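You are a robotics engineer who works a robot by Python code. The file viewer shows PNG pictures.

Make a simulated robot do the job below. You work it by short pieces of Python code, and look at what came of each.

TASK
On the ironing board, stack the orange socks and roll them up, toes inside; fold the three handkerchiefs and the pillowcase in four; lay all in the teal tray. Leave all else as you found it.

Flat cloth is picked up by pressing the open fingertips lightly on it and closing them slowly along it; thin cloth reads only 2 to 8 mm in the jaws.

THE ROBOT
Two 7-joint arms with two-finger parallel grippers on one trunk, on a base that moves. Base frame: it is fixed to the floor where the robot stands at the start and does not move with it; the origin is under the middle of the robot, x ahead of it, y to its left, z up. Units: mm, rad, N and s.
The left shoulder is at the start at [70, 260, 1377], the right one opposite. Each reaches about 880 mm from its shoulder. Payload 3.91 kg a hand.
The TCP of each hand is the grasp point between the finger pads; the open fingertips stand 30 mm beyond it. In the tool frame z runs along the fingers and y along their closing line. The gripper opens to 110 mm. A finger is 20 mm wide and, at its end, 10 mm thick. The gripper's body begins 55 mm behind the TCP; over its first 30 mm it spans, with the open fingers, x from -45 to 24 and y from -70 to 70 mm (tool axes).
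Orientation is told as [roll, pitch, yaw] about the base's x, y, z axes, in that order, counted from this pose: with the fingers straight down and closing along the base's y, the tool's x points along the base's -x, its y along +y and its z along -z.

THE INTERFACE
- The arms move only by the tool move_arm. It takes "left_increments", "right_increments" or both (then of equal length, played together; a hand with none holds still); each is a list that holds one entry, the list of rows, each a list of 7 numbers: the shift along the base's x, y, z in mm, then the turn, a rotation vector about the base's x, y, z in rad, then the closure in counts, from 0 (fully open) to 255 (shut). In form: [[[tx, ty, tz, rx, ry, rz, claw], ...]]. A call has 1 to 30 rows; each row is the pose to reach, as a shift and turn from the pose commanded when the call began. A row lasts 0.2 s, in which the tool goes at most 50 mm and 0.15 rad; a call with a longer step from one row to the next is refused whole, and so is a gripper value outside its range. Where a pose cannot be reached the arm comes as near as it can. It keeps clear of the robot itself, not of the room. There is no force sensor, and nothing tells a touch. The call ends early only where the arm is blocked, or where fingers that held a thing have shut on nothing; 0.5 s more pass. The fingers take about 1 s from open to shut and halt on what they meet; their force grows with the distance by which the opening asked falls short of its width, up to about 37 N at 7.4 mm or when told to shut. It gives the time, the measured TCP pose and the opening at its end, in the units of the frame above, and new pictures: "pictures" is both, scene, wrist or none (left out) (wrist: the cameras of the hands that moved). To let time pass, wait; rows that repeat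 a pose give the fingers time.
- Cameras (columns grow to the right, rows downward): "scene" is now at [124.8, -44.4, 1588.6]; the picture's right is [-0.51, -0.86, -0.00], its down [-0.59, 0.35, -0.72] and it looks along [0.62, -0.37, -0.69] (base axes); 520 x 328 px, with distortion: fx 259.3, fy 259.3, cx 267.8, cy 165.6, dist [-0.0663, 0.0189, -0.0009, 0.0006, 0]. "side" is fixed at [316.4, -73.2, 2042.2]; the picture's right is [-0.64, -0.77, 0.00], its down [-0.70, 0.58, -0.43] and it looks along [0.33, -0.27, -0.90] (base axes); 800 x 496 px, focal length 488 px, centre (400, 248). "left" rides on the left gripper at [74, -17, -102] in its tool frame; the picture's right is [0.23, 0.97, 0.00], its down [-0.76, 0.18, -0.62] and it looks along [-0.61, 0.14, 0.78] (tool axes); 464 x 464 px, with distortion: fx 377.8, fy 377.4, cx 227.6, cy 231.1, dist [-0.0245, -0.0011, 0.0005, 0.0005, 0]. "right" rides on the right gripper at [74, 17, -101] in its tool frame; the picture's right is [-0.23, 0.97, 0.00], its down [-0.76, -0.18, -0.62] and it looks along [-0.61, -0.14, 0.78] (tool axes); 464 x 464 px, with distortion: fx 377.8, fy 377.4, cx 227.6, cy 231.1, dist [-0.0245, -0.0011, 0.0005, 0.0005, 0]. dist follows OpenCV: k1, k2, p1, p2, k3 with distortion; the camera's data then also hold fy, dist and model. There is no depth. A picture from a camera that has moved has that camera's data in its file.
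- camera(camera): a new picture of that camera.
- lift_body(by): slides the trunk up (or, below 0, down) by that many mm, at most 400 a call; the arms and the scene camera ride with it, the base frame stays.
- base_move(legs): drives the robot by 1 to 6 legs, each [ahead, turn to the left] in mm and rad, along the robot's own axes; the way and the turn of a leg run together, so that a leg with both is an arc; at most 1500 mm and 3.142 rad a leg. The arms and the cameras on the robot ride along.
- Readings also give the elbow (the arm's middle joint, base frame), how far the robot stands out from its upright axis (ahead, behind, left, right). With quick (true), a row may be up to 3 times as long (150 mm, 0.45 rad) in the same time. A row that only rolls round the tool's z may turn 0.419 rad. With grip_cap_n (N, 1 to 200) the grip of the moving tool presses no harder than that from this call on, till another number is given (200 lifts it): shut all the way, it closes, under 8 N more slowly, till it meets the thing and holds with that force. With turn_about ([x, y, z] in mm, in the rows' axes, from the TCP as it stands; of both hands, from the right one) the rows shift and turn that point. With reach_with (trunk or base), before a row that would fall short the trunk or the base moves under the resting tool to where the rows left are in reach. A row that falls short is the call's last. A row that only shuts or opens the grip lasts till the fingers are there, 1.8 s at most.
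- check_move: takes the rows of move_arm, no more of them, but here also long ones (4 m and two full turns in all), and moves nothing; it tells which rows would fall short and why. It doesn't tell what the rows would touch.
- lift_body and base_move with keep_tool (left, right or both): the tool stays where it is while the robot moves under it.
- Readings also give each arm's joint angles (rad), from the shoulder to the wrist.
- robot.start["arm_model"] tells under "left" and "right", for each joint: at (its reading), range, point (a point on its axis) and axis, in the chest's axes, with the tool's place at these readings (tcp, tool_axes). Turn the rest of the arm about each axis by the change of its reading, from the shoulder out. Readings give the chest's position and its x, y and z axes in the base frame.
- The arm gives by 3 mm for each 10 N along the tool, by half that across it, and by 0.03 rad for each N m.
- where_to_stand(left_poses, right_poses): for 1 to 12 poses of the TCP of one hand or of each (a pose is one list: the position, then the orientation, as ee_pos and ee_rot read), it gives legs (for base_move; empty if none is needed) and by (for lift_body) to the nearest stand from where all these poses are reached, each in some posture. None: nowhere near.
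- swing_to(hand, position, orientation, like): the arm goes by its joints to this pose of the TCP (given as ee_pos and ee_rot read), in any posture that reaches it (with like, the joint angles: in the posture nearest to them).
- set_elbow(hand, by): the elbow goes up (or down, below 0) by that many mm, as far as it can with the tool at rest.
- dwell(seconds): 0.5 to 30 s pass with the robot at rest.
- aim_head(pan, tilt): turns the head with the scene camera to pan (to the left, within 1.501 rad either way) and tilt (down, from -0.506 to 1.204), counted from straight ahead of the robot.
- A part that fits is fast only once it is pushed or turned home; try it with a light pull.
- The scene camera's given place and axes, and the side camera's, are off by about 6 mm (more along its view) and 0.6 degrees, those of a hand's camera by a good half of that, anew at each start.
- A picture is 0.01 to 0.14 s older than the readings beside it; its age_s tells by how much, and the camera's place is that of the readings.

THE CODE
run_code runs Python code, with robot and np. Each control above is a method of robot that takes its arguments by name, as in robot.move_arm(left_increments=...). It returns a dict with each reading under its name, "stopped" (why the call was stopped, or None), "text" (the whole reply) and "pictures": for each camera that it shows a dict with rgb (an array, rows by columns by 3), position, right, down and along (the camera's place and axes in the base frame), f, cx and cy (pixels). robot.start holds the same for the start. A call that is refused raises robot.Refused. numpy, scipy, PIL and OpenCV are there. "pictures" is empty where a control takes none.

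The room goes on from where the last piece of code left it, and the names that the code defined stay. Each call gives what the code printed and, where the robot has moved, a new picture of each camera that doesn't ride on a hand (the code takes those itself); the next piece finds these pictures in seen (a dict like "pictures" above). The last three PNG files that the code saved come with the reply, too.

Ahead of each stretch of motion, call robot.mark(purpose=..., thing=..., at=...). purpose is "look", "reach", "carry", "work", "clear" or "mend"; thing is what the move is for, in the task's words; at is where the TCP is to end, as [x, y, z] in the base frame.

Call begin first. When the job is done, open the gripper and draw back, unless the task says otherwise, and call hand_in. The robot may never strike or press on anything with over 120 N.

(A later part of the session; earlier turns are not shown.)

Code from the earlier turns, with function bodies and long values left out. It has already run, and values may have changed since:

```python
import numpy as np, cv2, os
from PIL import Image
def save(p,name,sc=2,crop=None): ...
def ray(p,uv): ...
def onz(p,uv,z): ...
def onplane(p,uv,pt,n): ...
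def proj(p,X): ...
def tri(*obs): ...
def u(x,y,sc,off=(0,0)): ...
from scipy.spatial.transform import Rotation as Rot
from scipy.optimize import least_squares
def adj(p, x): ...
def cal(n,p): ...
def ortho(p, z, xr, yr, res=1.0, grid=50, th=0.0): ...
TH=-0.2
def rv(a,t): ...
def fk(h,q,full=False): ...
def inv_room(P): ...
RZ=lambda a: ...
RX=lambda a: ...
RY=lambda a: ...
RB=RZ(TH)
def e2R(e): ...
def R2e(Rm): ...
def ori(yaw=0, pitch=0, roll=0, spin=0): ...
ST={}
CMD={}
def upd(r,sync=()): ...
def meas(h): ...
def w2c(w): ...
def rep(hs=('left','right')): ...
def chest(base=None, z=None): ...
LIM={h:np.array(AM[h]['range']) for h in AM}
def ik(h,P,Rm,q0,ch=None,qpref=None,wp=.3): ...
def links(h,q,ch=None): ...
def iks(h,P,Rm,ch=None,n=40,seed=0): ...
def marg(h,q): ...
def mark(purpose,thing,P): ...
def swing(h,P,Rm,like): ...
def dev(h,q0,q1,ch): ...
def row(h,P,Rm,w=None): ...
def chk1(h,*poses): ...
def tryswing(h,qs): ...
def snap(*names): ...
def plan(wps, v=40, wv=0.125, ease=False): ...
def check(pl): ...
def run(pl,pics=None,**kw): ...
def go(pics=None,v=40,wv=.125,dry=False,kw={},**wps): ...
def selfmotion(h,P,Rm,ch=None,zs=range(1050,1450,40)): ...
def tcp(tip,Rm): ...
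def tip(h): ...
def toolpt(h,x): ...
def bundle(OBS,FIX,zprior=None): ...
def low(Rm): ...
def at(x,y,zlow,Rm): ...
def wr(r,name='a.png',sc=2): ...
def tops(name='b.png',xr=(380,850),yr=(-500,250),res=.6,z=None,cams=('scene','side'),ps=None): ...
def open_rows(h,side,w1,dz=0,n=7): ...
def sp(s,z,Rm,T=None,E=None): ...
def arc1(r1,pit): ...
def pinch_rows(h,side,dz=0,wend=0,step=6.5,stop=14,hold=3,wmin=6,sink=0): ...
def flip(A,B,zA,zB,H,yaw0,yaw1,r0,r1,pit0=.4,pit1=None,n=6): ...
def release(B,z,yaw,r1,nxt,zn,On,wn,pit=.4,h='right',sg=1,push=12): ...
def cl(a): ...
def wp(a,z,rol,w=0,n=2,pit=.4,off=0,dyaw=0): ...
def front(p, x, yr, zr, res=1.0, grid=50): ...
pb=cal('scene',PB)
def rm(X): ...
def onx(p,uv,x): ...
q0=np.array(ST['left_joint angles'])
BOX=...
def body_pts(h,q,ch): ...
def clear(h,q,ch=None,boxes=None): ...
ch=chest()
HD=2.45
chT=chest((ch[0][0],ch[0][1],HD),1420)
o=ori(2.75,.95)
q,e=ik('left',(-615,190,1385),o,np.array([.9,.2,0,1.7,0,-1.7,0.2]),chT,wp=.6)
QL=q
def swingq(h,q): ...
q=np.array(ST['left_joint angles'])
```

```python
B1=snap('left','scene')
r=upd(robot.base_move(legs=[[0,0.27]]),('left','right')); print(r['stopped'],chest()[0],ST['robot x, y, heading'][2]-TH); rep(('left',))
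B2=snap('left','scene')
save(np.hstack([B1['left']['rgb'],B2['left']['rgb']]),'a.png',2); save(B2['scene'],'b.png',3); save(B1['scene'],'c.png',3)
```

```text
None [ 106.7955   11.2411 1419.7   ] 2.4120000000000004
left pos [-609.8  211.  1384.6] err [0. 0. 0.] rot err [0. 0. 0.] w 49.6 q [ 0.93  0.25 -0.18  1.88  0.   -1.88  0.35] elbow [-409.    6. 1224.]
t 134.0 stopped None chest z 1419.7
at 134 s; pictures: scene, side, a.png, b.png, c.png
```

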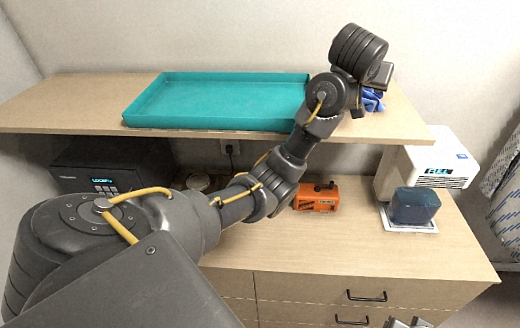

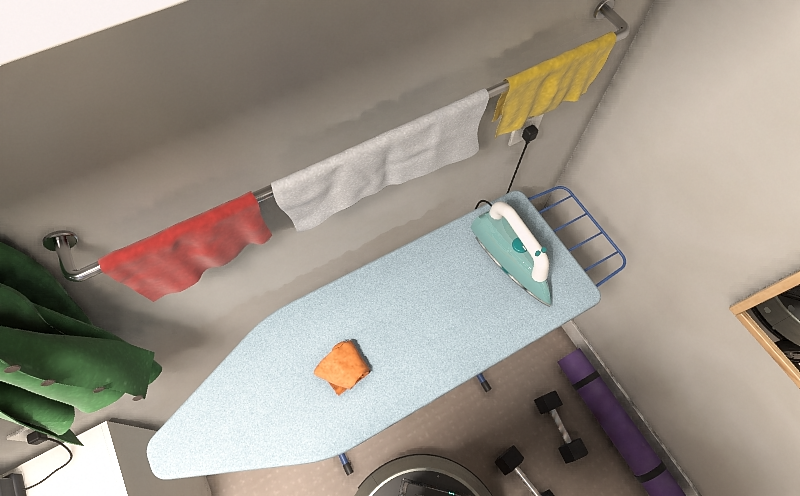

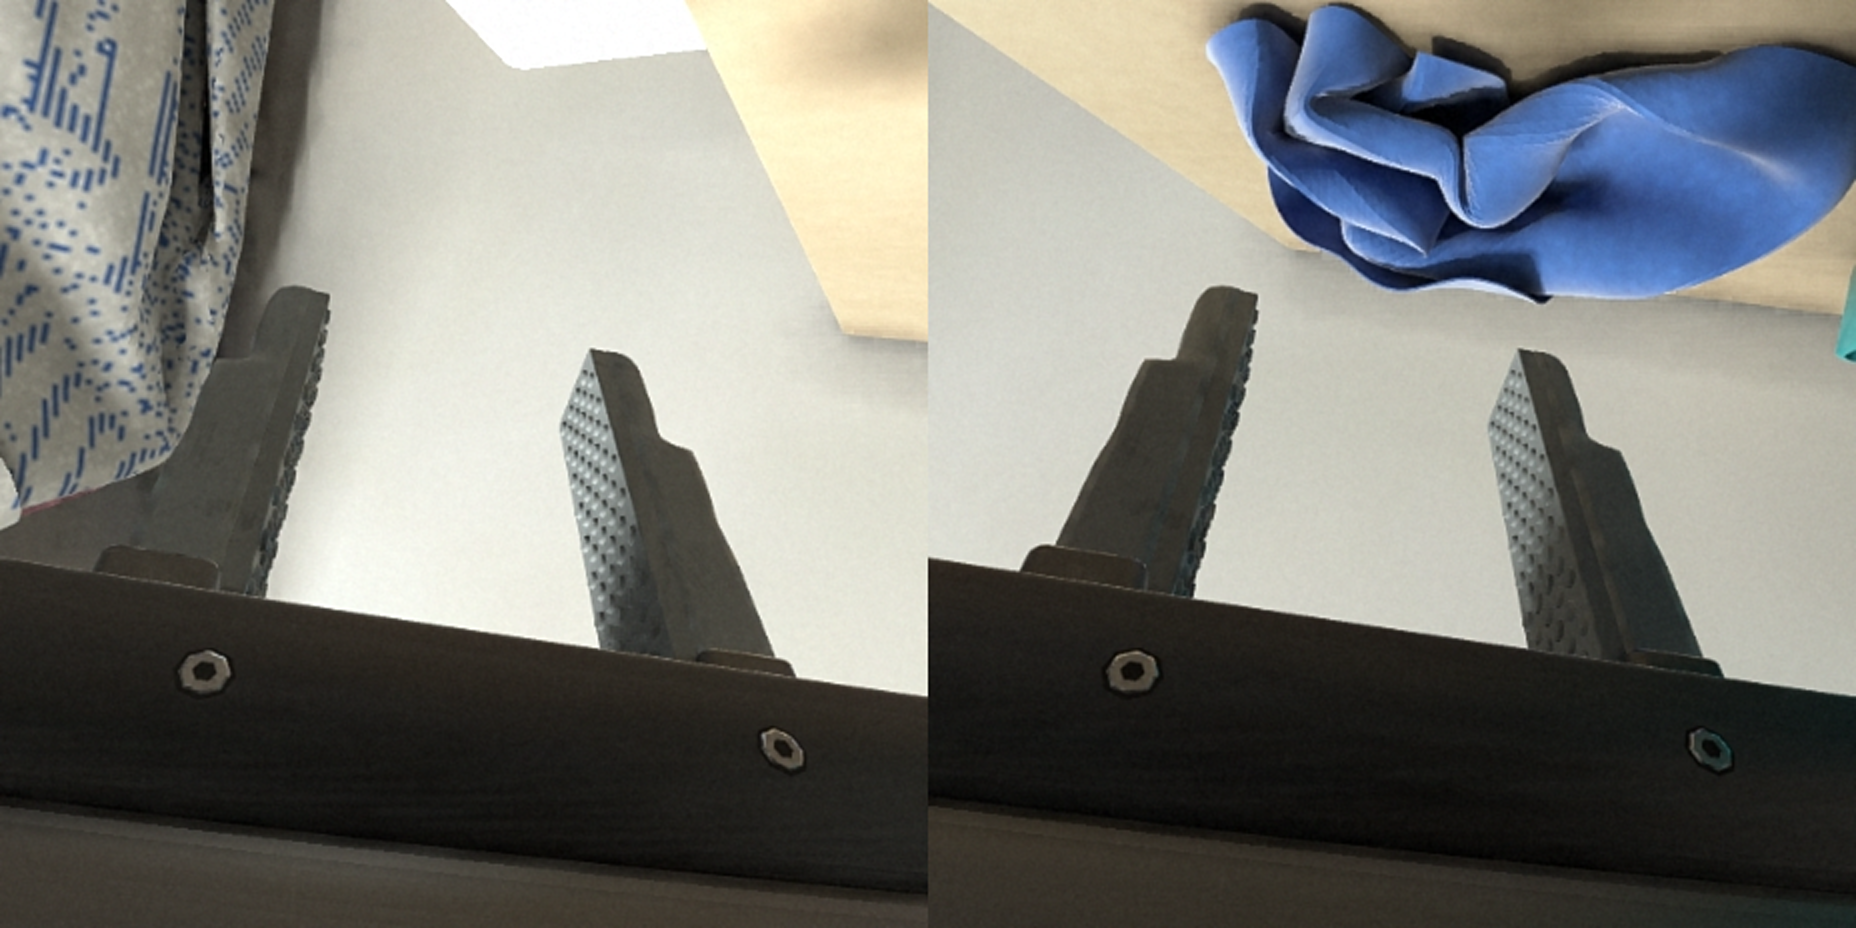

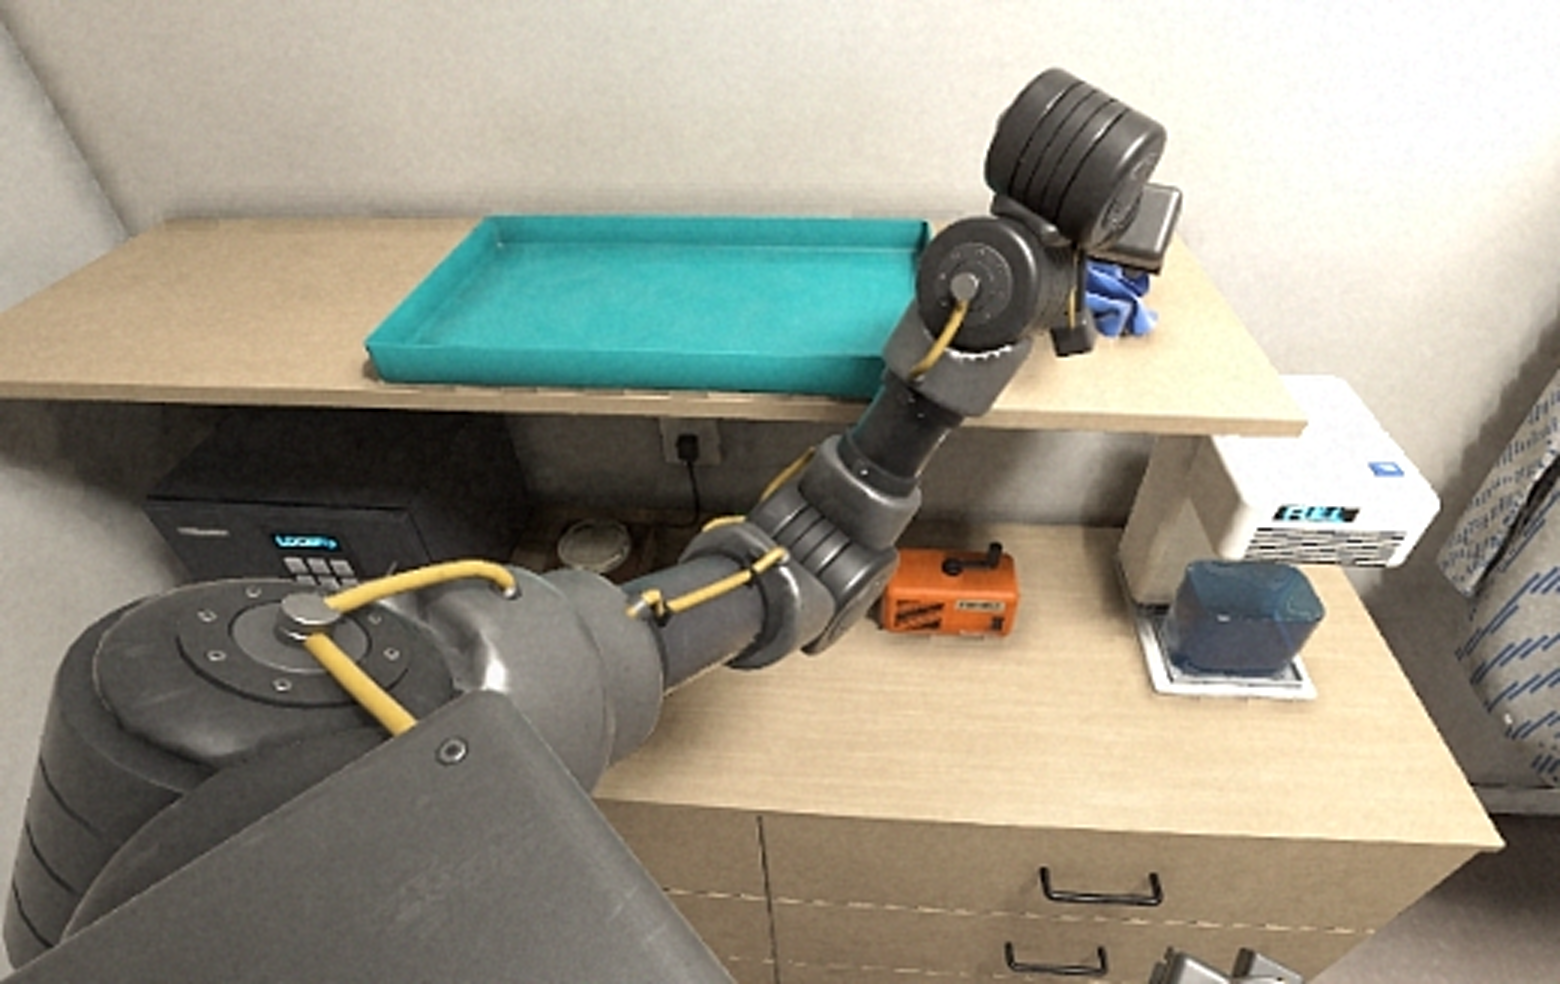

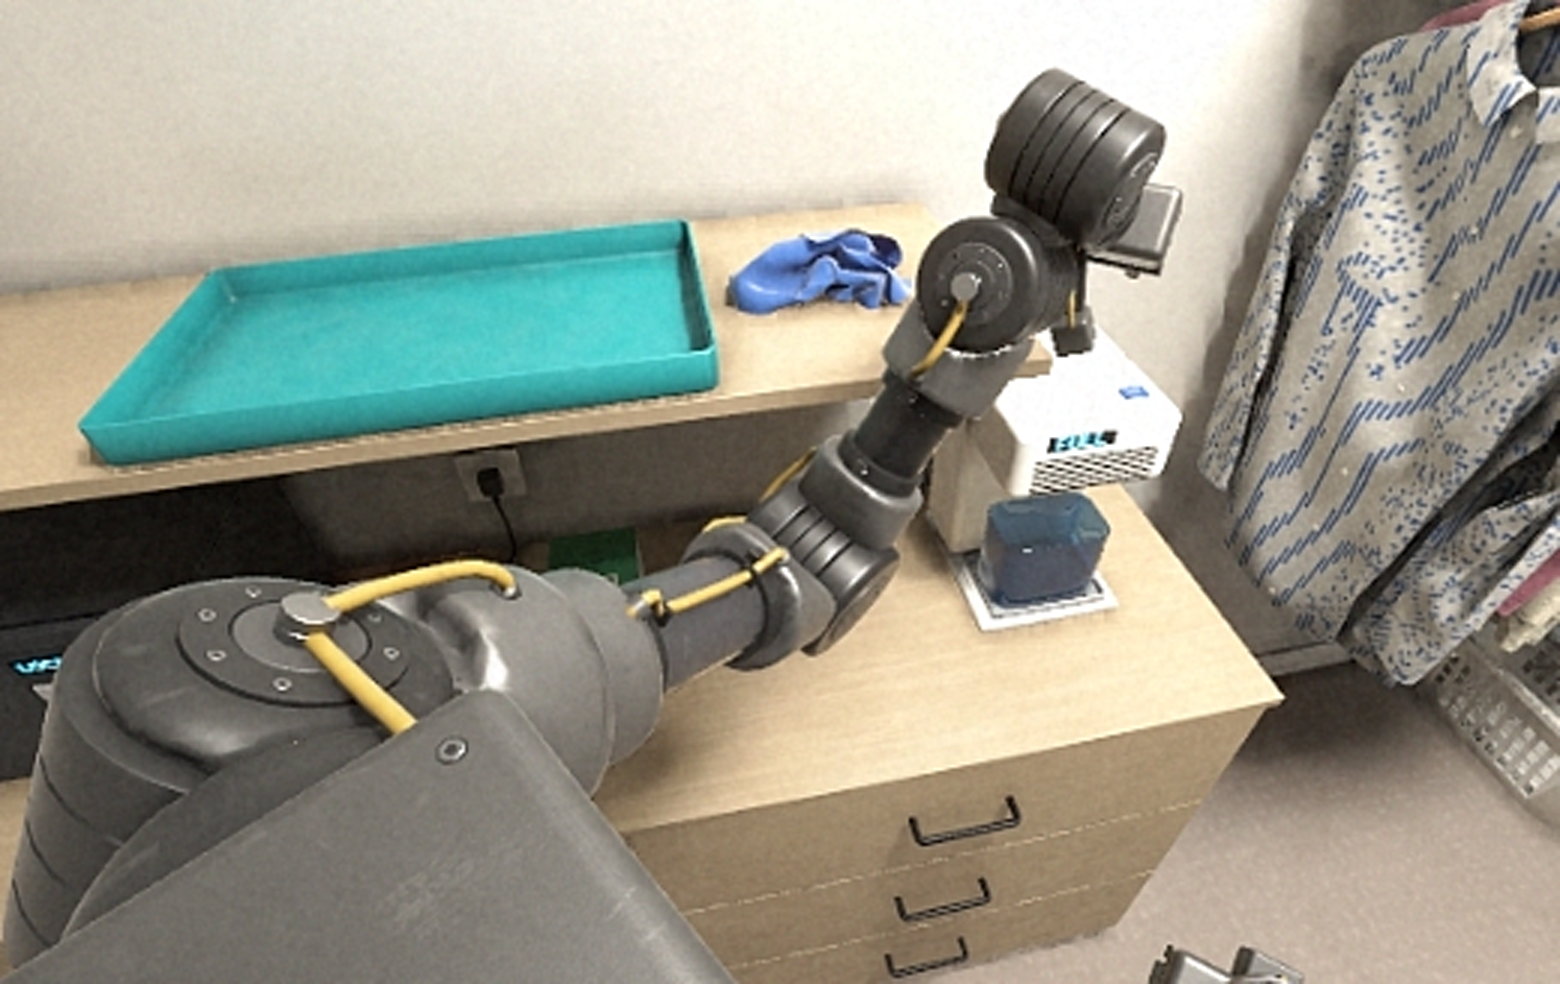

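```python
rep()
l1,l2,s1,s2=cal('left',B1['left']),cal('left',B2['left']),cal('scene',B1['scene']),cal('scene',B2['scene'])
def T(*obs):
    X,e=tri(*obs); return (RB.T@X).round(1),e
Z=lambda x,y:u(x,y,10,(225,60))
print('shelf back corner',T((l1,u(842,333,2)),(l2,u(369,248,2)),(s1,u(920,203,3))))
print('peak',T((l2,u(552,226,2)),(pb,Z(505,255))))
print('mid point',T((l2,u(499,251,2)),(pb,Z(548,222))))
print('far corner',T((l2,u(617,302,2)),(pb,Z(420,183))))
print('front flap corner',T((l2,u(492,52,2)),(pb,Z(585,400))))
print('right tip',T((l2,u(280,45,2)),(pb,Z(785,345)),(s2,u(1157,320,3))))
print('tray far corner',T((l2,u(918,360,2)),(s1,u(690,219,3)),(s2,u(928,219,3))))
print('tray near left',T((s1,u(80,428,3)),(s2,u(365,346,3))))
print('shelf front corner',T((pb,u(1050,362,3)),(s2,u(1306,422,3))))
save(B2['left']['rgb'][::-1,::-1],'a.png',4,(0,290,464,464))
```

```text
left pos [-609.8  211.  1384.6] err [0. 0. 0.] rot err [0. 0. 0.] w 49.6 q [ 0.93  0.25 -0.18  1.88  0.   -1.88  0.35] elbow [-409.    6. 1224.]
right pos [-205.  319.  996.] err [0. 0. 0.] rot err [0. 0. 0.] w 70.3 q [ 0.34  0.16 -1.05  1.94  0.4  -1.68  0.44] elbow [ 144.  370. 1069.]
t 134.0 stopped None chest z 1419.7
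shelf back corner (array([-934.3,  388.6, 1275.4]), [2.1, 2.9, 3.6])
peak (array([-697.3,  220.3, 1319.8]), [0.5, 0.5])
mid point (array([-695. ,  232.7, 1329.3]), [1.0, 1.0])
far corner (array([-723. ,  201.1, 1332.8]), [1.0, 1.0])
front flap corner (array([-666.1,  236.8, 1288.3]), [0.1, 0.1])
right tip (array([-672.6,  298.2, 1291.4]), [5.4, 4.3, 1.3])
tray far corner (array([-814.2,   96.3, 1322. ]), [1.1, 2.8, 2.3])
tray near left (array([-568.3, -394.7, 1301.2]), [1.1, 1.1])
shelf front corner (array([-530.7,  379.6, 1284.7]), [0.9, 0.9])
at 134 s; pictures: a.png
```

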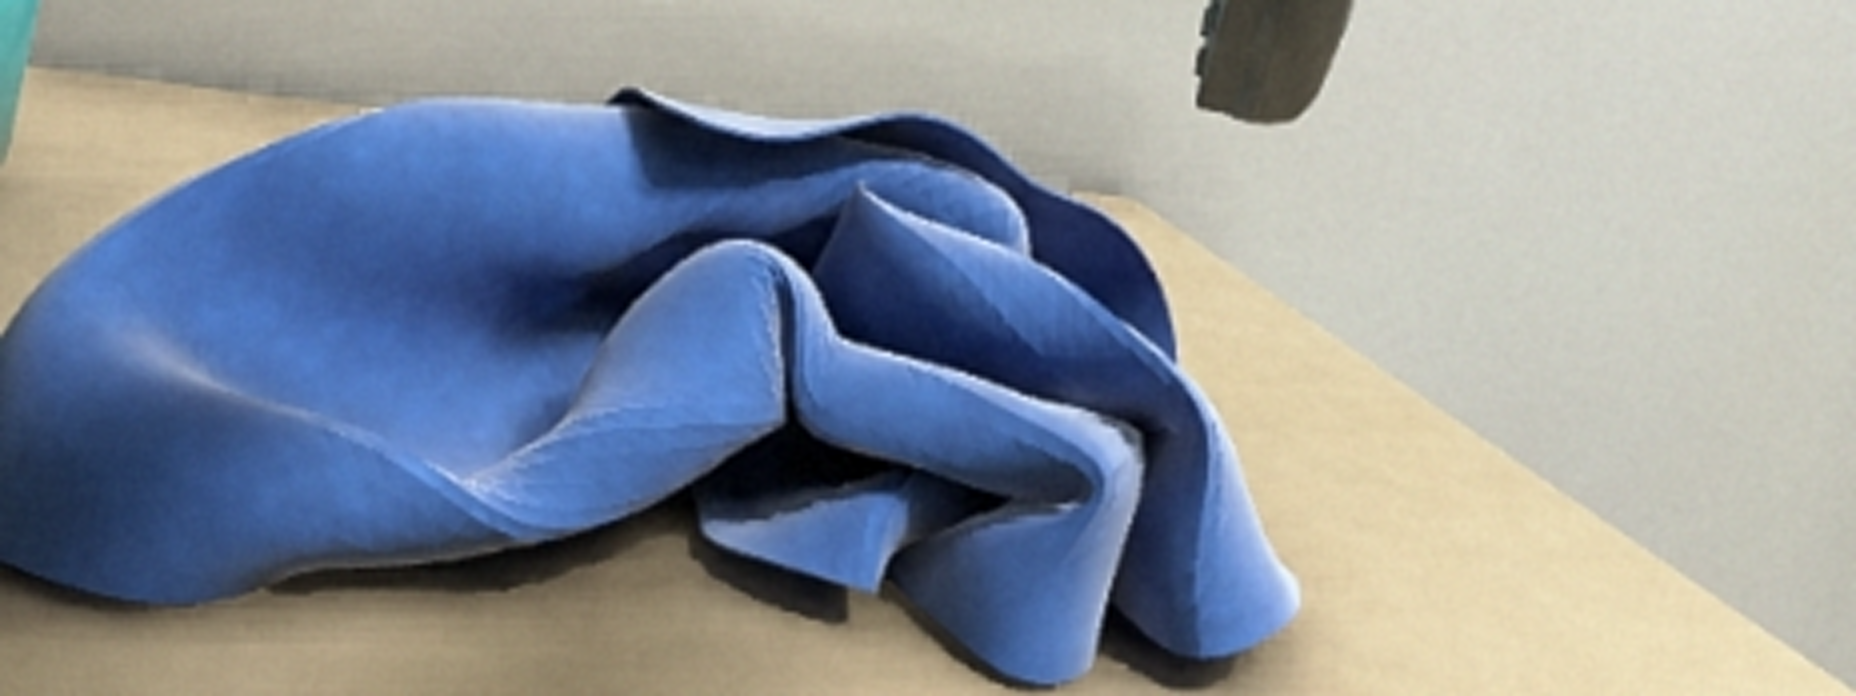

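```python
BOX['shelf']=((-920,-700,1262),(-525,385,1284))
HP=np.pi/2
OB=ori(2.55,1.1,0,HP); dB=np.array([np.cos(2.55),np.sin(2.55),0])
C3=np.array([-723,201,1333.])
mark('reach','blue handkerchief',tcp(C3+15*dB,OB))
w=[(tcp(C3-70*dB+[0,0,35],OB),OB,30),(tcp(C3-35*dB+[0,0,12],OB),OB,30)]
q=np.array(ST['left_joint angles'])
for P,o,_ in w+[(tcp(C3+18*dB,OB),OB,0)]:
    q,e=ik('left',P,o,q,wp=1); print(q.round(2),round(e,1),clear('left',q))
pl=go(left=w,dry=True)
```

```text
[ 0.89 -0.05  0.5   1.99 -0.35 -1.73 -1.65] 0.0 {'shelf': 49, 'tray': 22, 'dehum': 289}
[ 0.85  0.    0.44  1.86 -0.33 -1.59 -1.61] 0.0 {'shelf': 25, 'tray': 1, 'dehum': 259}
[ 0.88  0.09  0.33  1.64 -0.28 -1.43 -1.54] 0.0 {'shelf': 3, 'tray': -15, 'dehum': 229}
16 rows: left hand would fall short: row 2, 3, 4, 5, 6, 7, 8, 9, 10, 11, 12, 13, 14, 15, 16 (row 2: the arm would meet the robot's body; short by 11.0 mm and 0.122 rad; another posture of the arm reaches the last pose; with reach_with the robot looks for a place from which the rows are in reach)
at 134 s; pictures: scene, side
```

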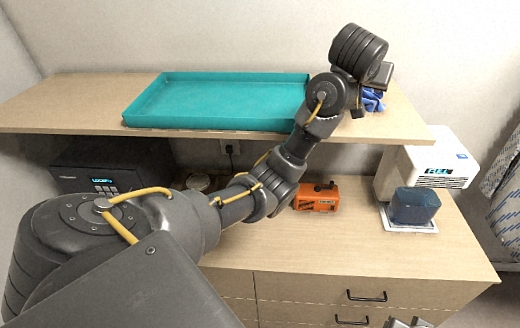

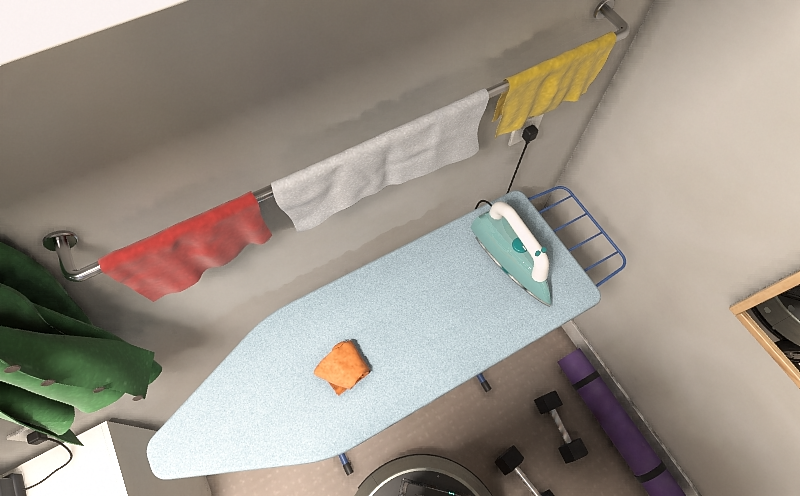

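```python
def ikz(h,P,Rm,ez,q0,ch=None,wz=.3):
    c,A=chest() if ch is None else ch
    Pt=A.T@(np.array(P,float)-c);Rt=A.T@Rm; lo,hi=LIM[h].T
    def f(q):
        p,a,pts,_=fk(h,q,True)
        return np.r_[(p-Pt),300*Rot.from_matrix(a@Rt.T).as_rotvec(),wz*(pts[3][2]+c[2]-ez)]
    o=least_squares(f,np.clip(q0,lo+.02,hi-.02),bounds=(lo,hi)); return o.x,float(np.linalg.norm(o.fun))
q0=np.array(ST['left_joint angles'])
for yaw in (2.55,2.75):
  OB=ori(yaw,1.1,0,HP); dB=np.array([np.cos(yaw),np.sin(yaw),0])
  for ez in (1300,1360,1420):
    for P in (C3-45*dB+[0,0,15],C3+18*dB):
        q,e=ikz('left',tcp(P,OB),OB,ez,[1.2,.7,-.9,1.7,-.5,-1,-.5]); print(yaw,ez,q.round(2),round(e,1),clear('left',q),links('left',q)[1].round(0),np.round(dev('left',q0,q,chest())[0]),min(min(clear('left',q0+(q-q0)*t).values()) for t in np.linspace(0,1,9)))
```

```text
2.55 1300 [ 1.09  0.76 -0.39  1.8  -1.47 -0.98  0.42] 6.7 {'shelf': -5, 'tray': -1, 'dehum': 263} [-484. -150. 1316.] 69.0 -9
2.55 1300 [ 1.07  0.68 -0.37  1.55 -1.12 -1.01 -0.01] 0.0 {'shelf': -9, 'tray': -9, 'dehum': 229} [-479. -121. 1300.] 53.0 -10
2.55 1360 [ 1.24  0.88 -0.69  1.82 -1.35 -0.89  0.55] 0.0 {'shelf': 25, 'tray': 1, 'dehum': 265} [-491. -178. 1360.] 85.0 -6
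2.55 1360 [ 1.27  0.84 -0.82  1.57 -1.01 -0.84  0.23] 0.0 {'shelf': 14, 'tray': 0, 'dehum': 229} [-493. -159. 1360.] 83.0 -5
2.55 1420 [ 1.52  0.99 -1.17  1.84 -1.14 -0.78  0.66] 0.0 {'shelf': 29, 'tray': 2, 'dehum': 265} [-492. -206. 1420.] 119.0 -2
2.55 1420 [ 1.54  0.91 -1.29  1.59 -0.88 -0.71  0.43] 0.0 {'shelf': 14, 'tray': 20, 'dehum': 229} [-496. -176. 1420.] 117.0 0
2.75 1300 [ 1.22  0.75 -0.66  1.76 -1.47 -1.13  0.69] 26.2 {'shelf': 9, 'tray': -5, 'dehum': 248} [-491. -133. 1342.] 64.0 -5
2.75 1300 [ 1.1   0.61 -0.4   1.54 -1.14 -1.25  0.12] 0.0 {'shelf': -7, 'tray': -5, 'dehum': 229} [-477.  -94. 1300.] 41.0 -7
2.75 1360 [ 1.41  0.82 -0.97  1.78 -1.47 -1.03  0.9 ] 16.1 {'shelf': 24, 'tray': 14, 'dehum': 252} [-498. -145. 1393.] 92.0 -1
2.75 1360 [ 1.29  0.74 -0.8   1.54 -1.17 -1.08  0.44] 0.0 {'shelf': 14, 'tray': 0, 'dehum': 229} [-494. -123. 1360.] 73.0 -3
2.75 1420 [ 1.57  0.83 -1.2   1.79 -1.47 -0.96  1.04] 4.4 {'shelf': 28, 'tray': 16, 'dehum': 256} [-498. -146. 1430.] 119.0 3
2.75 1420 [ 1.54  0.81 -1.24  1.55 -1.09 -0.92  0.66] 0.0 {'shelf': 14, 'tray': 33, 'dehum': 229} [-499. -138. 1420.] 108.0 3
at 134 s; pictures: none, as the robot has not moved
```

```python
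c0=chest()[0]
for hd in (2.7,2.9):
  chT=chest((c0[0],c0[1],hd),1425)
  qk,e=ik('left',*CMD['left'],q0,chT,wp=1); print('kept',hd,qk.round(2),round(e,1),clear('left',qk,chT))
  for yaw in (2.6,):
    OB=ori(yaw,1.1,0,HP); dB=np.array([np.cos(yaw),np.sin(yaw),0])
    for ez in (1270,1320,1380,1430):
      for P in (C3-45*dB+[0,0,15],C3+18*dB):
        q,e=ikz('left',tcp(P,OB),OB,ez,[1.2,.3,-.7,1.3,-.5,-1,-.5],chT); print('  ',ez,q.round(2),round(e,1),clear('left',q,chT),links('left',q,chT)[1].round(0),min(min(clear('left',qk+(q-qk)*t,chT).values()) for t in np.linspace(0,1,9)))
```

```text
kept 2.7 [ 1.04 -0.02 -0.39  1.58  0.01 -1.68  0.39] 0.0 {'shelf': 76, 'tray': 79, 'dehum': 247}
   1270 [ 1.06  0.2  -0.26  1.51 -1.03 -1.25 -0.33] 0.0 {'shelf': 29, 'tray': 4, 'dehum': 263} [-404. -111. 1270.] 4
   1270 [ 1.07  0.12 -0.28  1.27 -0.47 -1.14 -0.9 ] 0.0 {'shelf': 14, 'tray': 3, 'dehum': 229} [-395.  -79. 1270.] 3
   1320 [ 1.2   0.36 -0.58  1.5  -1.1  -1.08  0.04] 0.0 {'shelf': 29, 'tray': 4, 'dehum': 263} [-430. -154. 1320.] 4
   1320 [ 1.21  0.29 -0.61  1.23 -0.71 -0.98 -0.37] 0.0 {'shelf': 14, 'tray': 20, 'dehum': 229} [-426. -124. 1320.] 14
   1380 [ 1.39  0.49 -0.96  1.51 -1.04 -0.9   0.31] 0.0 {'shelf': 29, 'tray': 4, 'dehum': 263} [-445. -186. 1380.] 4
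   1380 [ 1.4   0.39 -1.02  1.21 -0.77 -0.79  0.02] 0.0 {'shelf': 14, 'tray': 24, 'dehum': 229} [-442. -150. 1380.] 14
   1430 [ 1.56  0.53 -1.27  1.53 -0.96 -0.78  0.49] 0.0 {'shelf': 29, 'tray': 4, 'dehum': 263} [-447. -200. 1430.] 4
   1430 [ 1.57  0.43 -1.36  1.22 -0.74 -0.65  0.29] 0.0 {'shelf': 14, 'tray': 24, 'dehum': 229} [-446. -159. 1430.] 14
kept 2.9 [ 1.13 -0.23 -0.46  1.31 -0.05 -1.51  0.44] 0.0 {'shelf': 76, 'tray': 80, 'dehum': 247}
   1270 [ 1.07 -0.08 -0.33  1.31 -0.5  -1.2  -0.91] 0.0 {'shelf': 29, 'tray': 4, 'dehum': 263} [-348. -103. 1270.] 4
   1270 [ 1.12 -0.28 -0.14  0.98  0.01 -1.01 -1.57] 8.6 {'shelf': 13, 'tray': 16, 'dehum': 229} [-328.  -39. 1296.] 13
   1320 [ 1.22  0.08 -0.62  1.27 -0.78 -1.04 -0.35] 0.0 {'shelf': 29, 'tray': 4, 'dehum': 263} [-381. -150. 1320.] 4
   1320 [ 1.21 -0.11 -0.43  0.92 -0.34 -0.95 -0.98] 0.0 {'shelf': 14, 'tray': 24, 'dehum': 229} [-361.  -86. 1320.] 14
   1380 [ 1.41  0.19 -0.98  1.25 -0.84 -0.84  0.04] 0.0 {'shelf': 29, 'tray': 4, 'dehum': 263} [-398. -181. 1380.] 4
   1380 [ 1.4   0.03 -0.91  0.86 -0.59 -0.72 -0.33] 0.0 {'shelf': 14, 'tray': 24, 'dehum': 229} [-386. -123. 1380.] 14
   1430 [ 1.56  0.23 -1.29  1.26 -0.8  -0.69  0.29] 0.0 {'shelf': 29, 'tray': 4, 'dehum': 263} [-402. -192. 1430.] 4
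   1430 [ 1.56  0.07 -1.33  0.85 -0.63 -0.51  0.08] 0.0 {'shelf': 14, 'tray': 24, 'dehum': 229} [-391. -131. 1430.] 14
at 134 s; pictures: none, as the robot has not moved
```

```python
yaw=2.78; OB=ori(yaw,1.08,0,HP); dB=np.array([np.cos(yaw),np.sin(yaw),0])
mark('reach','blue handkerchief',tcp(C3+15*dB,OB))
r=upd(robot.base_move(legs=[[0,0.36]],keep_tool='left'),('left','right')); print(r['stopped'],chest()[0],ST['robot x, y, heading'][2]-TH); rep(('left',))
q0=np.array(ST['left_joint angles'])
q,e=ikz('left',tcp(C3-45*dB+[0,0,18],OB),OB,1380,[1.4,.4,-1,1.3,-1,-.9,.3]); print(q.round(2),e,clear('left',q),[min(clear('left',q0+(q-q0)*t).values()) for t in np.linspace(0,1,9)])
QL=q
```

```text
None [ 106.7704   13.3787 1419.7   ] 2.774
left pos [-608.8  214.8 1385.3] err [0. 0. 0.] rot err [0. 0. 0.] w 49.6 q [ 1.09 -0.11 -0.41  1.47 -0.01 -1.62  0.4 ] elbow [-354.  -32. 1271.]
t 137.9 stopped None chest z 1419.7
[ 1.41  0.26 -0.91  1.34 -1.13 -1.11  0.38] 2.3086438252946993e-13 {'shelf': 32, 'tray': 24, 'dehum': 258} [77, 80, 71, 63, 56, 52, 50, 50, 24]
at 138 s; pictures: scene, side
```

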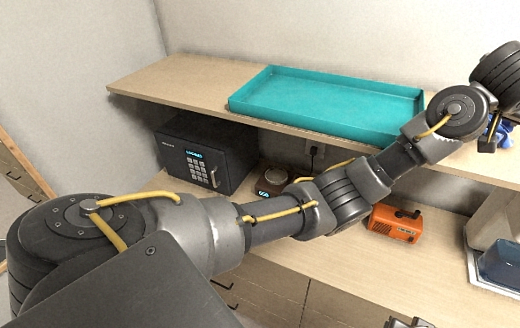

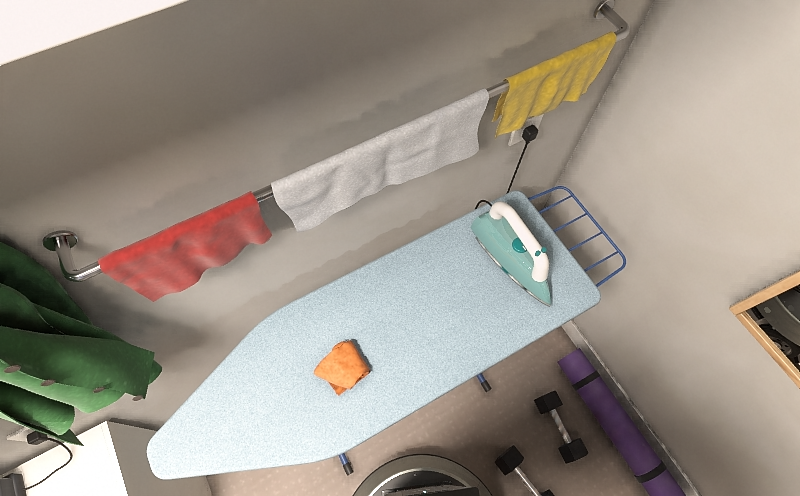

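```python
ok=False
for dz,back in ((26,50),(45,65),(65,80)):
    q,e=ikz('left',tcp(C3-back*dB+[0,0,dz],OB),OB,1390,QL)
    try: swingq('left',q); ok=True; break
    except robot.Refused as ex: print(dz,ex)
rep(('left',)); print(tip('left'))
B3=snap('left','scene')
def overlay(p,pts,sc=2,col=(255,0,0)):
    im=cv2.resize(np.ascontiguousarray(p['rgb']),None,fx=sc,fy=sc,interpolation=cv2.INTER_CUBIC)
    if len(pts):
        for k,(a,b) in enumerate(proj(p,np.array(pts,float)@RB.T)):
            if abs(a)<3000 and abs(b)<3000:
                c=(int((a+.5)*sc),int((b+.5)*sc)); cv2.circle(im,c,5,col,1); cv2.putText(im,str(k),(c[0]+6,c[1]-4),0,.5,col,1)
    return im
Image.fromarray(overlay(cal('left',B3['left']),[C3,(-695,232.7,1329.3),(-697.3,220.3,1319.8),(-666,237,1288)])).save('a.png')
```

```text
left pos [-651.3  173.9 1372. ] err [0. 0. 0.] rot err [0. 0. 0.] w 49.6 q [ 1.47  0.27 -0.98  1.35 -1.17 -1.06  0.48] elbow [-424. -142. 1397.]
t 140.0 stopped None chest z 1418.2
[-676.0787  183.2921 1357.9131]
at 140 s; pictures: scene, side, a.png
```

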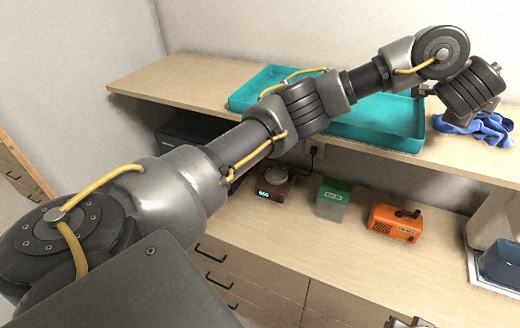

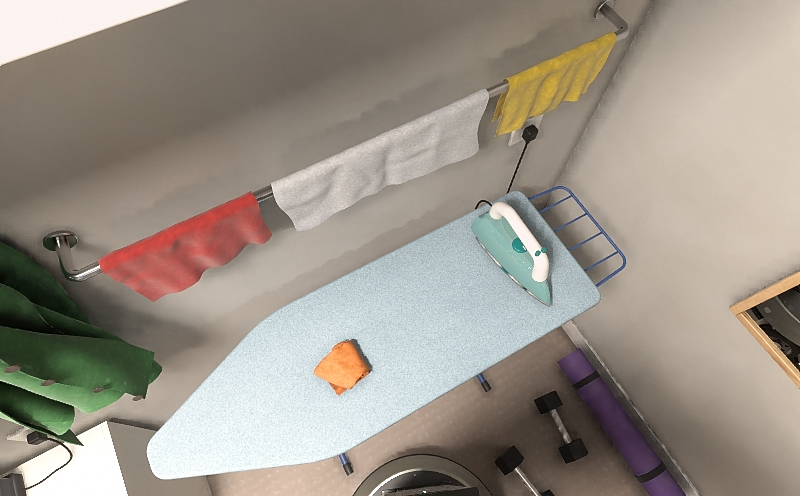

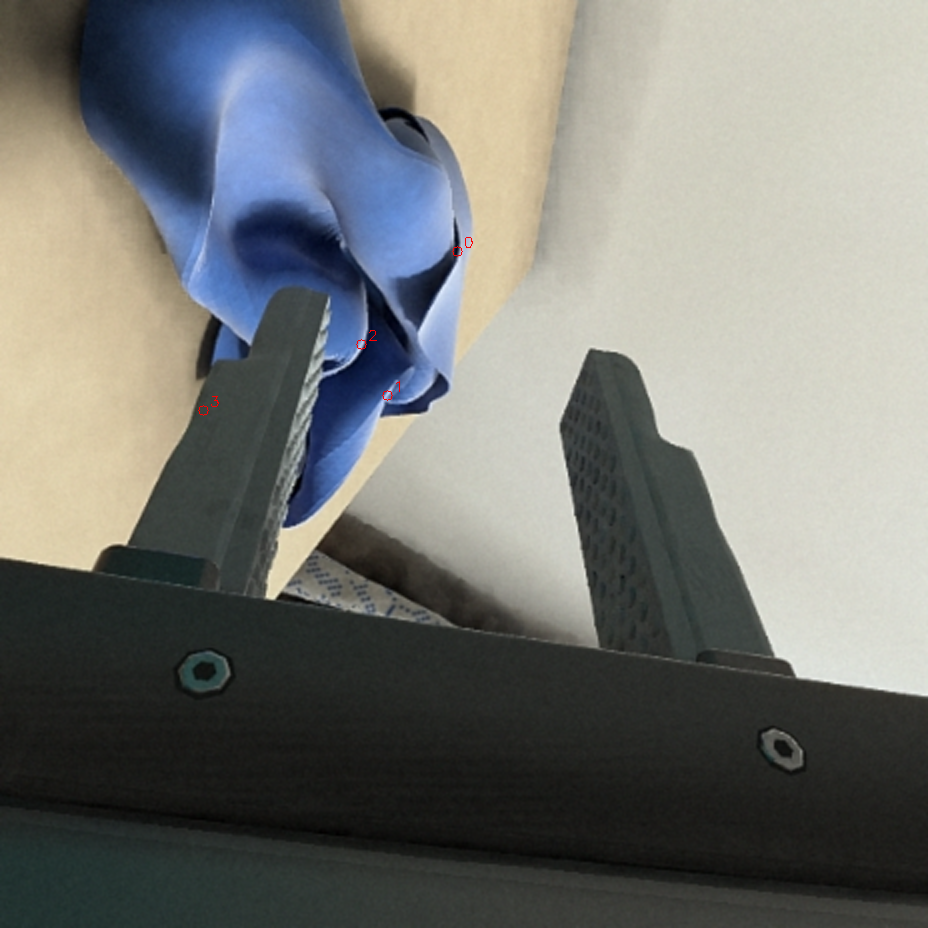

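```python
rep(('left',))
p=cal('left',B3['left'])
im=overlay(p,[C3,(-695,232.7,1329.3)],6)[6*30:6*260,6*110:6*270]
Image.fromarray(np.ascontiguousarray(np.rot90(im))).save('a.png')
save(B3['scene'],'b.png',10,(425,85,520,160))
```

```text
left pos [-651.3  173.9 1372. ] err [0. 0. 0.] rot err [0. 0. 0.] w 49.6 q [ 1.47  0.27 -0.98  1.35 -1.17 -1.06  0.48] elbow [-424. -142. 1397.]
t 140.0 stopped None chest z 1418.2
at 140 s; pictures: a.png, b.png
```

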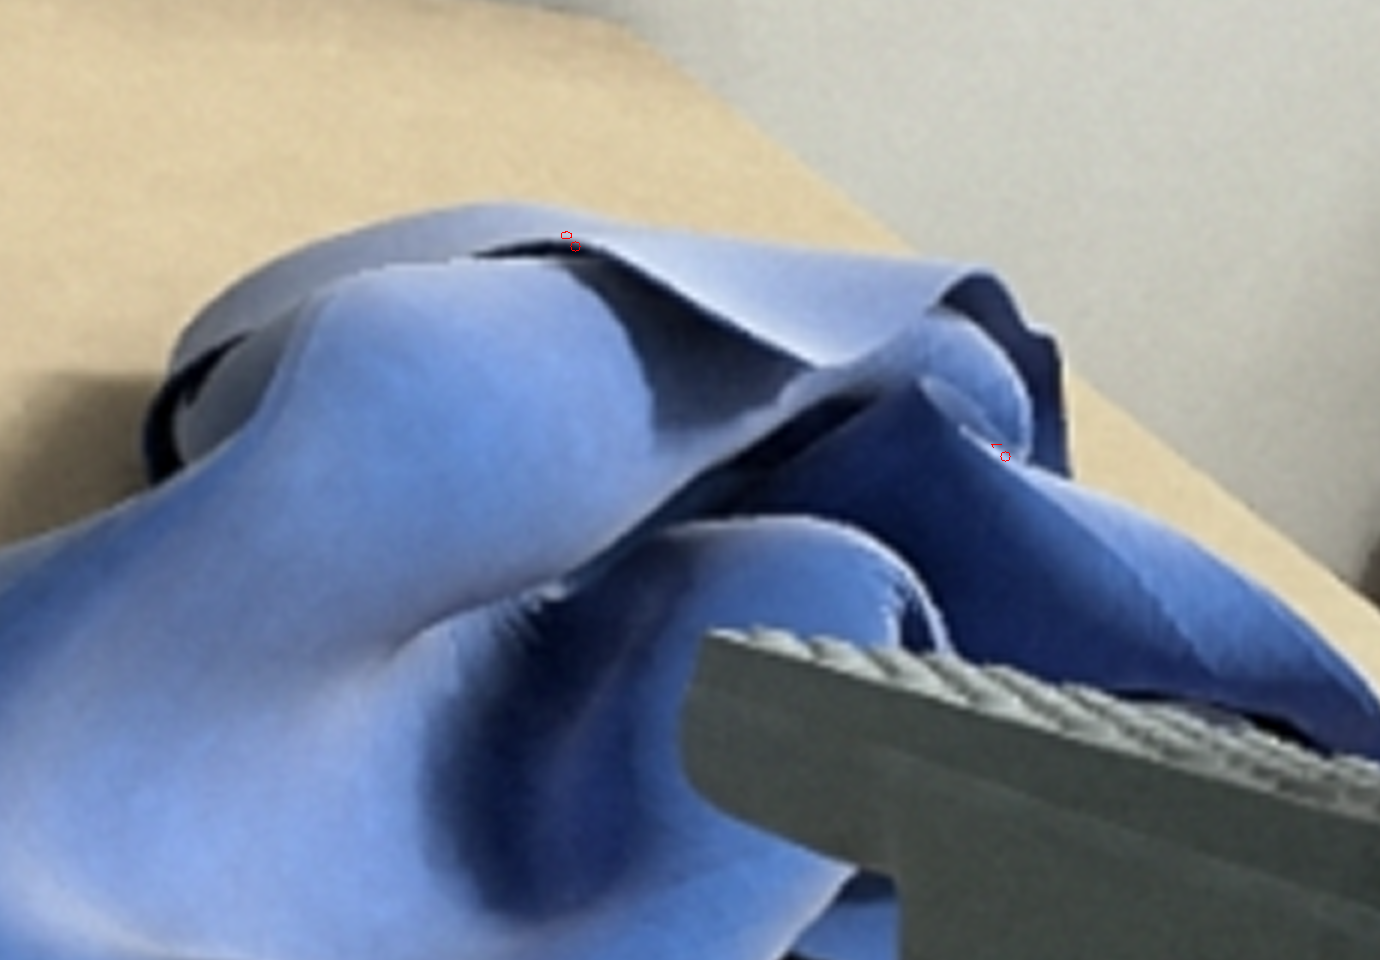

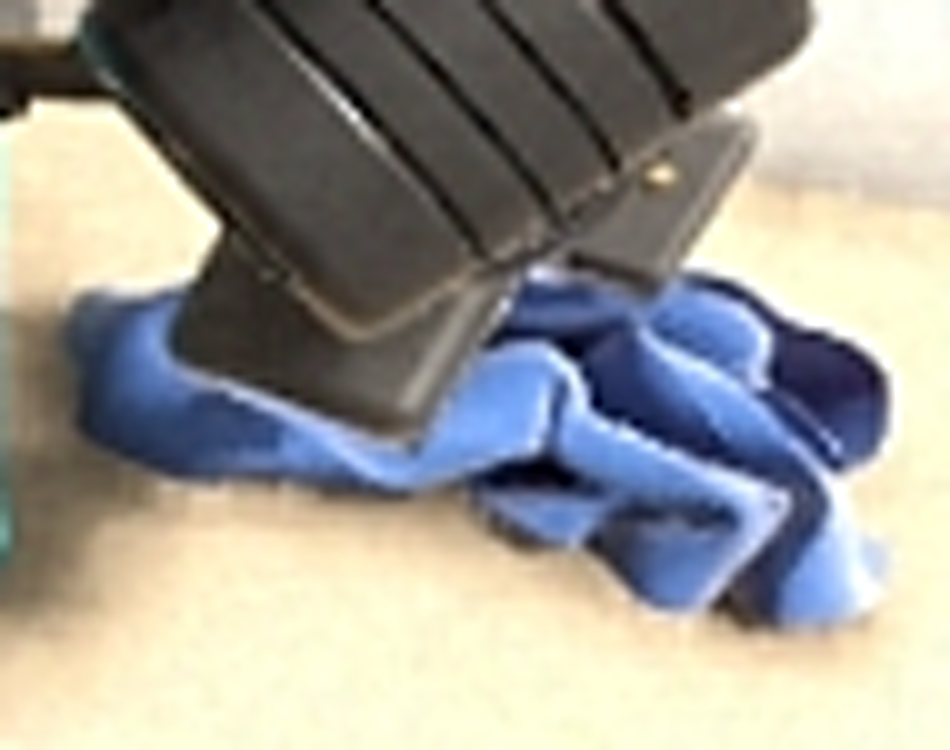

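```python
l3=cal('left',B3['left'])
X,e=T((l2,u(617,302,2)),(pb,Z(420,183)),(l3,(229.0,121.2))); print(X,e)
print('C2',T((l2,u(499,251,2)),(pb,Z(548,222)),(l3,(110+(959-380)/6-.4,30+920/6-.4))))
print('hem dip',T((l2,u(546,277,2)),(l3,(110+(959-365)/6-.4,30+830/6-.4))))
C3=X.copy(); side=np.array([dB[1],-dB[0],0])
g=C3+6*side+[0,0,3]
w=[(tcp(g-22*dB+[0,0,7],OB),OB,26,3),(tcp(g+2*dB+[0,0,1],OB),OB,26,3),(tcp(g+20*dB+[0,0,-4],OB),OB,26,3)]
q=np.array(ST['left_joint angles'])
for P,o,*_ in w: q,e=ik('left',P,o,q,wp=1); print(q.round(2),clear('left',q))
pl=go(left=w,dry=True)
```

```text
[-726.3  201.4 1331.7] [1.2, 1.0, 0.3]
C2 (array([-709.2,  236.4, 1325.7]), [1.3, 2.7, 2.5])
hem dip (array([-709.1,  222. , 1330.7]), [0.7, 0.7])
[ 1.48  0.25 -1.08  1.23 -0.96 -0.99  0.33] {'shelf': 23, 'tray': 32, 'dehum': 241}
[ 1.5   0.23 -1.13  1.11 -0.84 -0.92  0.24] {'shelf': 17, 'tray': 38, 'dehum': 231}
[ 1.51  0.2  -1.17  1.   -0.76 -0.86  0.17] {'shelf': 12, 'tray': 33, 'dehum': 222}
9 rows: every row is in reach
at 140 s; pictures: scene, side
```

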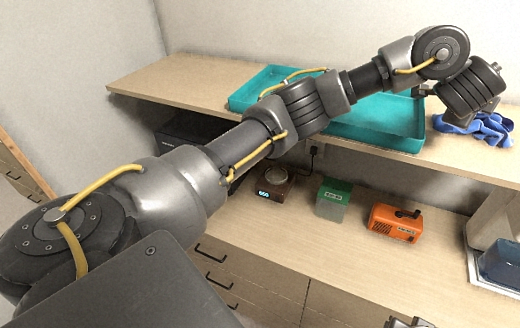

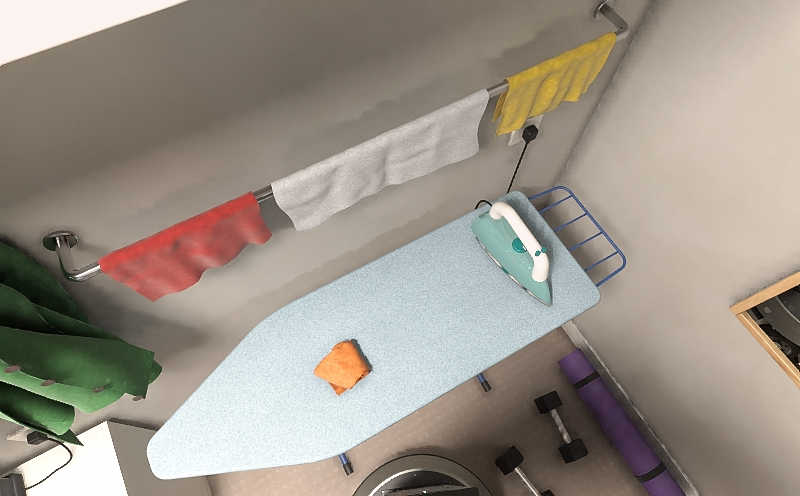

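```python
g=C3+[8,10,4]
w=[(tcp(g-20*dB+[0,0,6],OB),OB,26,3),(tcp(g+2*dB+[0,0,1],OB),OB,26,3),(tcp(g+20*dB+[0,0,-4],OB),OB,26,3)]
mark('reach','blue handkerchief',w[-1][0])
r=go(left=w,pics='wrist'); a=r['pictures']['left']
def up(p,sc=2): return np.ascontiguousarray(np.rot90(cv2.resize(np.ascontiguousarray(p['rgb']),None,fx=sc,fy=sc,interpolation=cv2.INTER_CUBIC)))
Image.fromarray(up(a,3)[300:1200,:1000]).save('a.png')
```

```text
left pos [-712.8  209.5 1347.5] err [-0.6  0.3  1.7] rot err [ 0.     0.    -0.002] w 26.3 q [ 1.51  0.19 -1.15  1.   -0.77 -0.87  0.17] elbow [-418. -109. 1408.]
t 142.2 stopped None chest z 1418.4
at 142 s; pictures: scene, side, a.png
```

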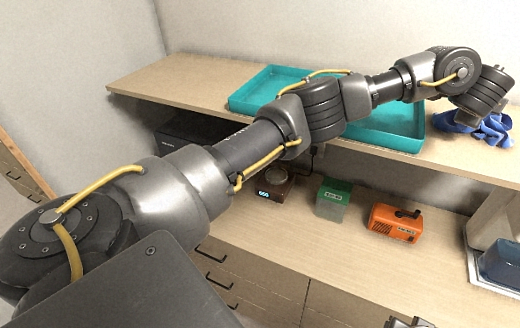

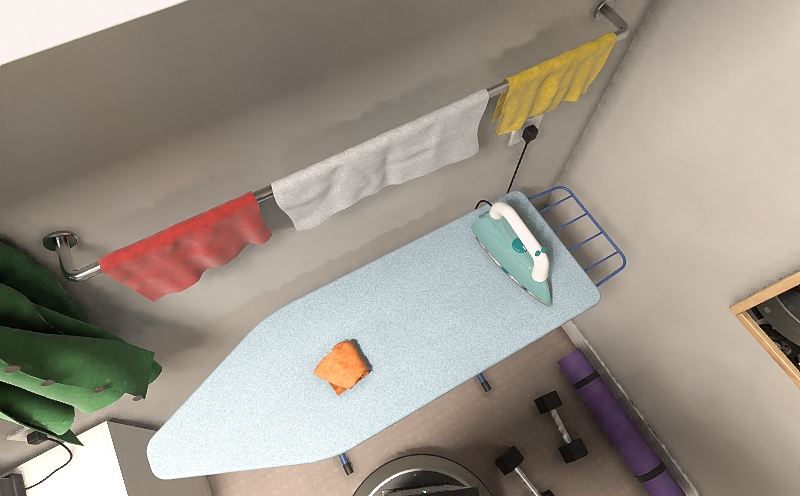

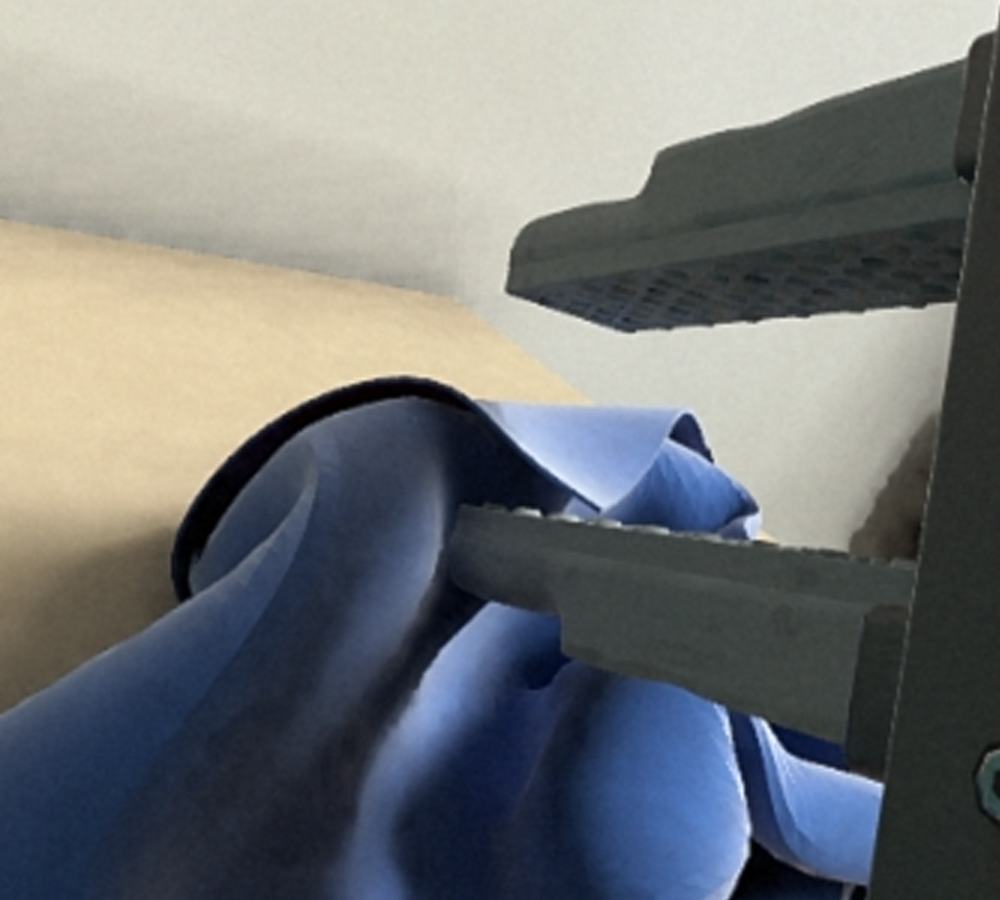

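```python
g2=g+34*dB+4*side+[0,0,-2]
r=go(left=[(tcp(g2,OB),OB,20,2),(None,None,0,3)],pics='wrist'); a=r['pictures']['left']
Image.fromarray(up(a,3)[300:1200,:1000]).save('a.png')
```

```text
left pos [-723.8  218.6 1348.9] err [0.1 0.7 1.1] rot err [-0.002 -0.     0.002] w 1.9 q [ 1.53  0.14 -1.17  0.9  -0.72 -0.83  0.12] elbow [-414.  -93. 1414.]
t 144.8 stopped None chest z 1418.4
at 145 s; pictures: scene, side, a.png
```

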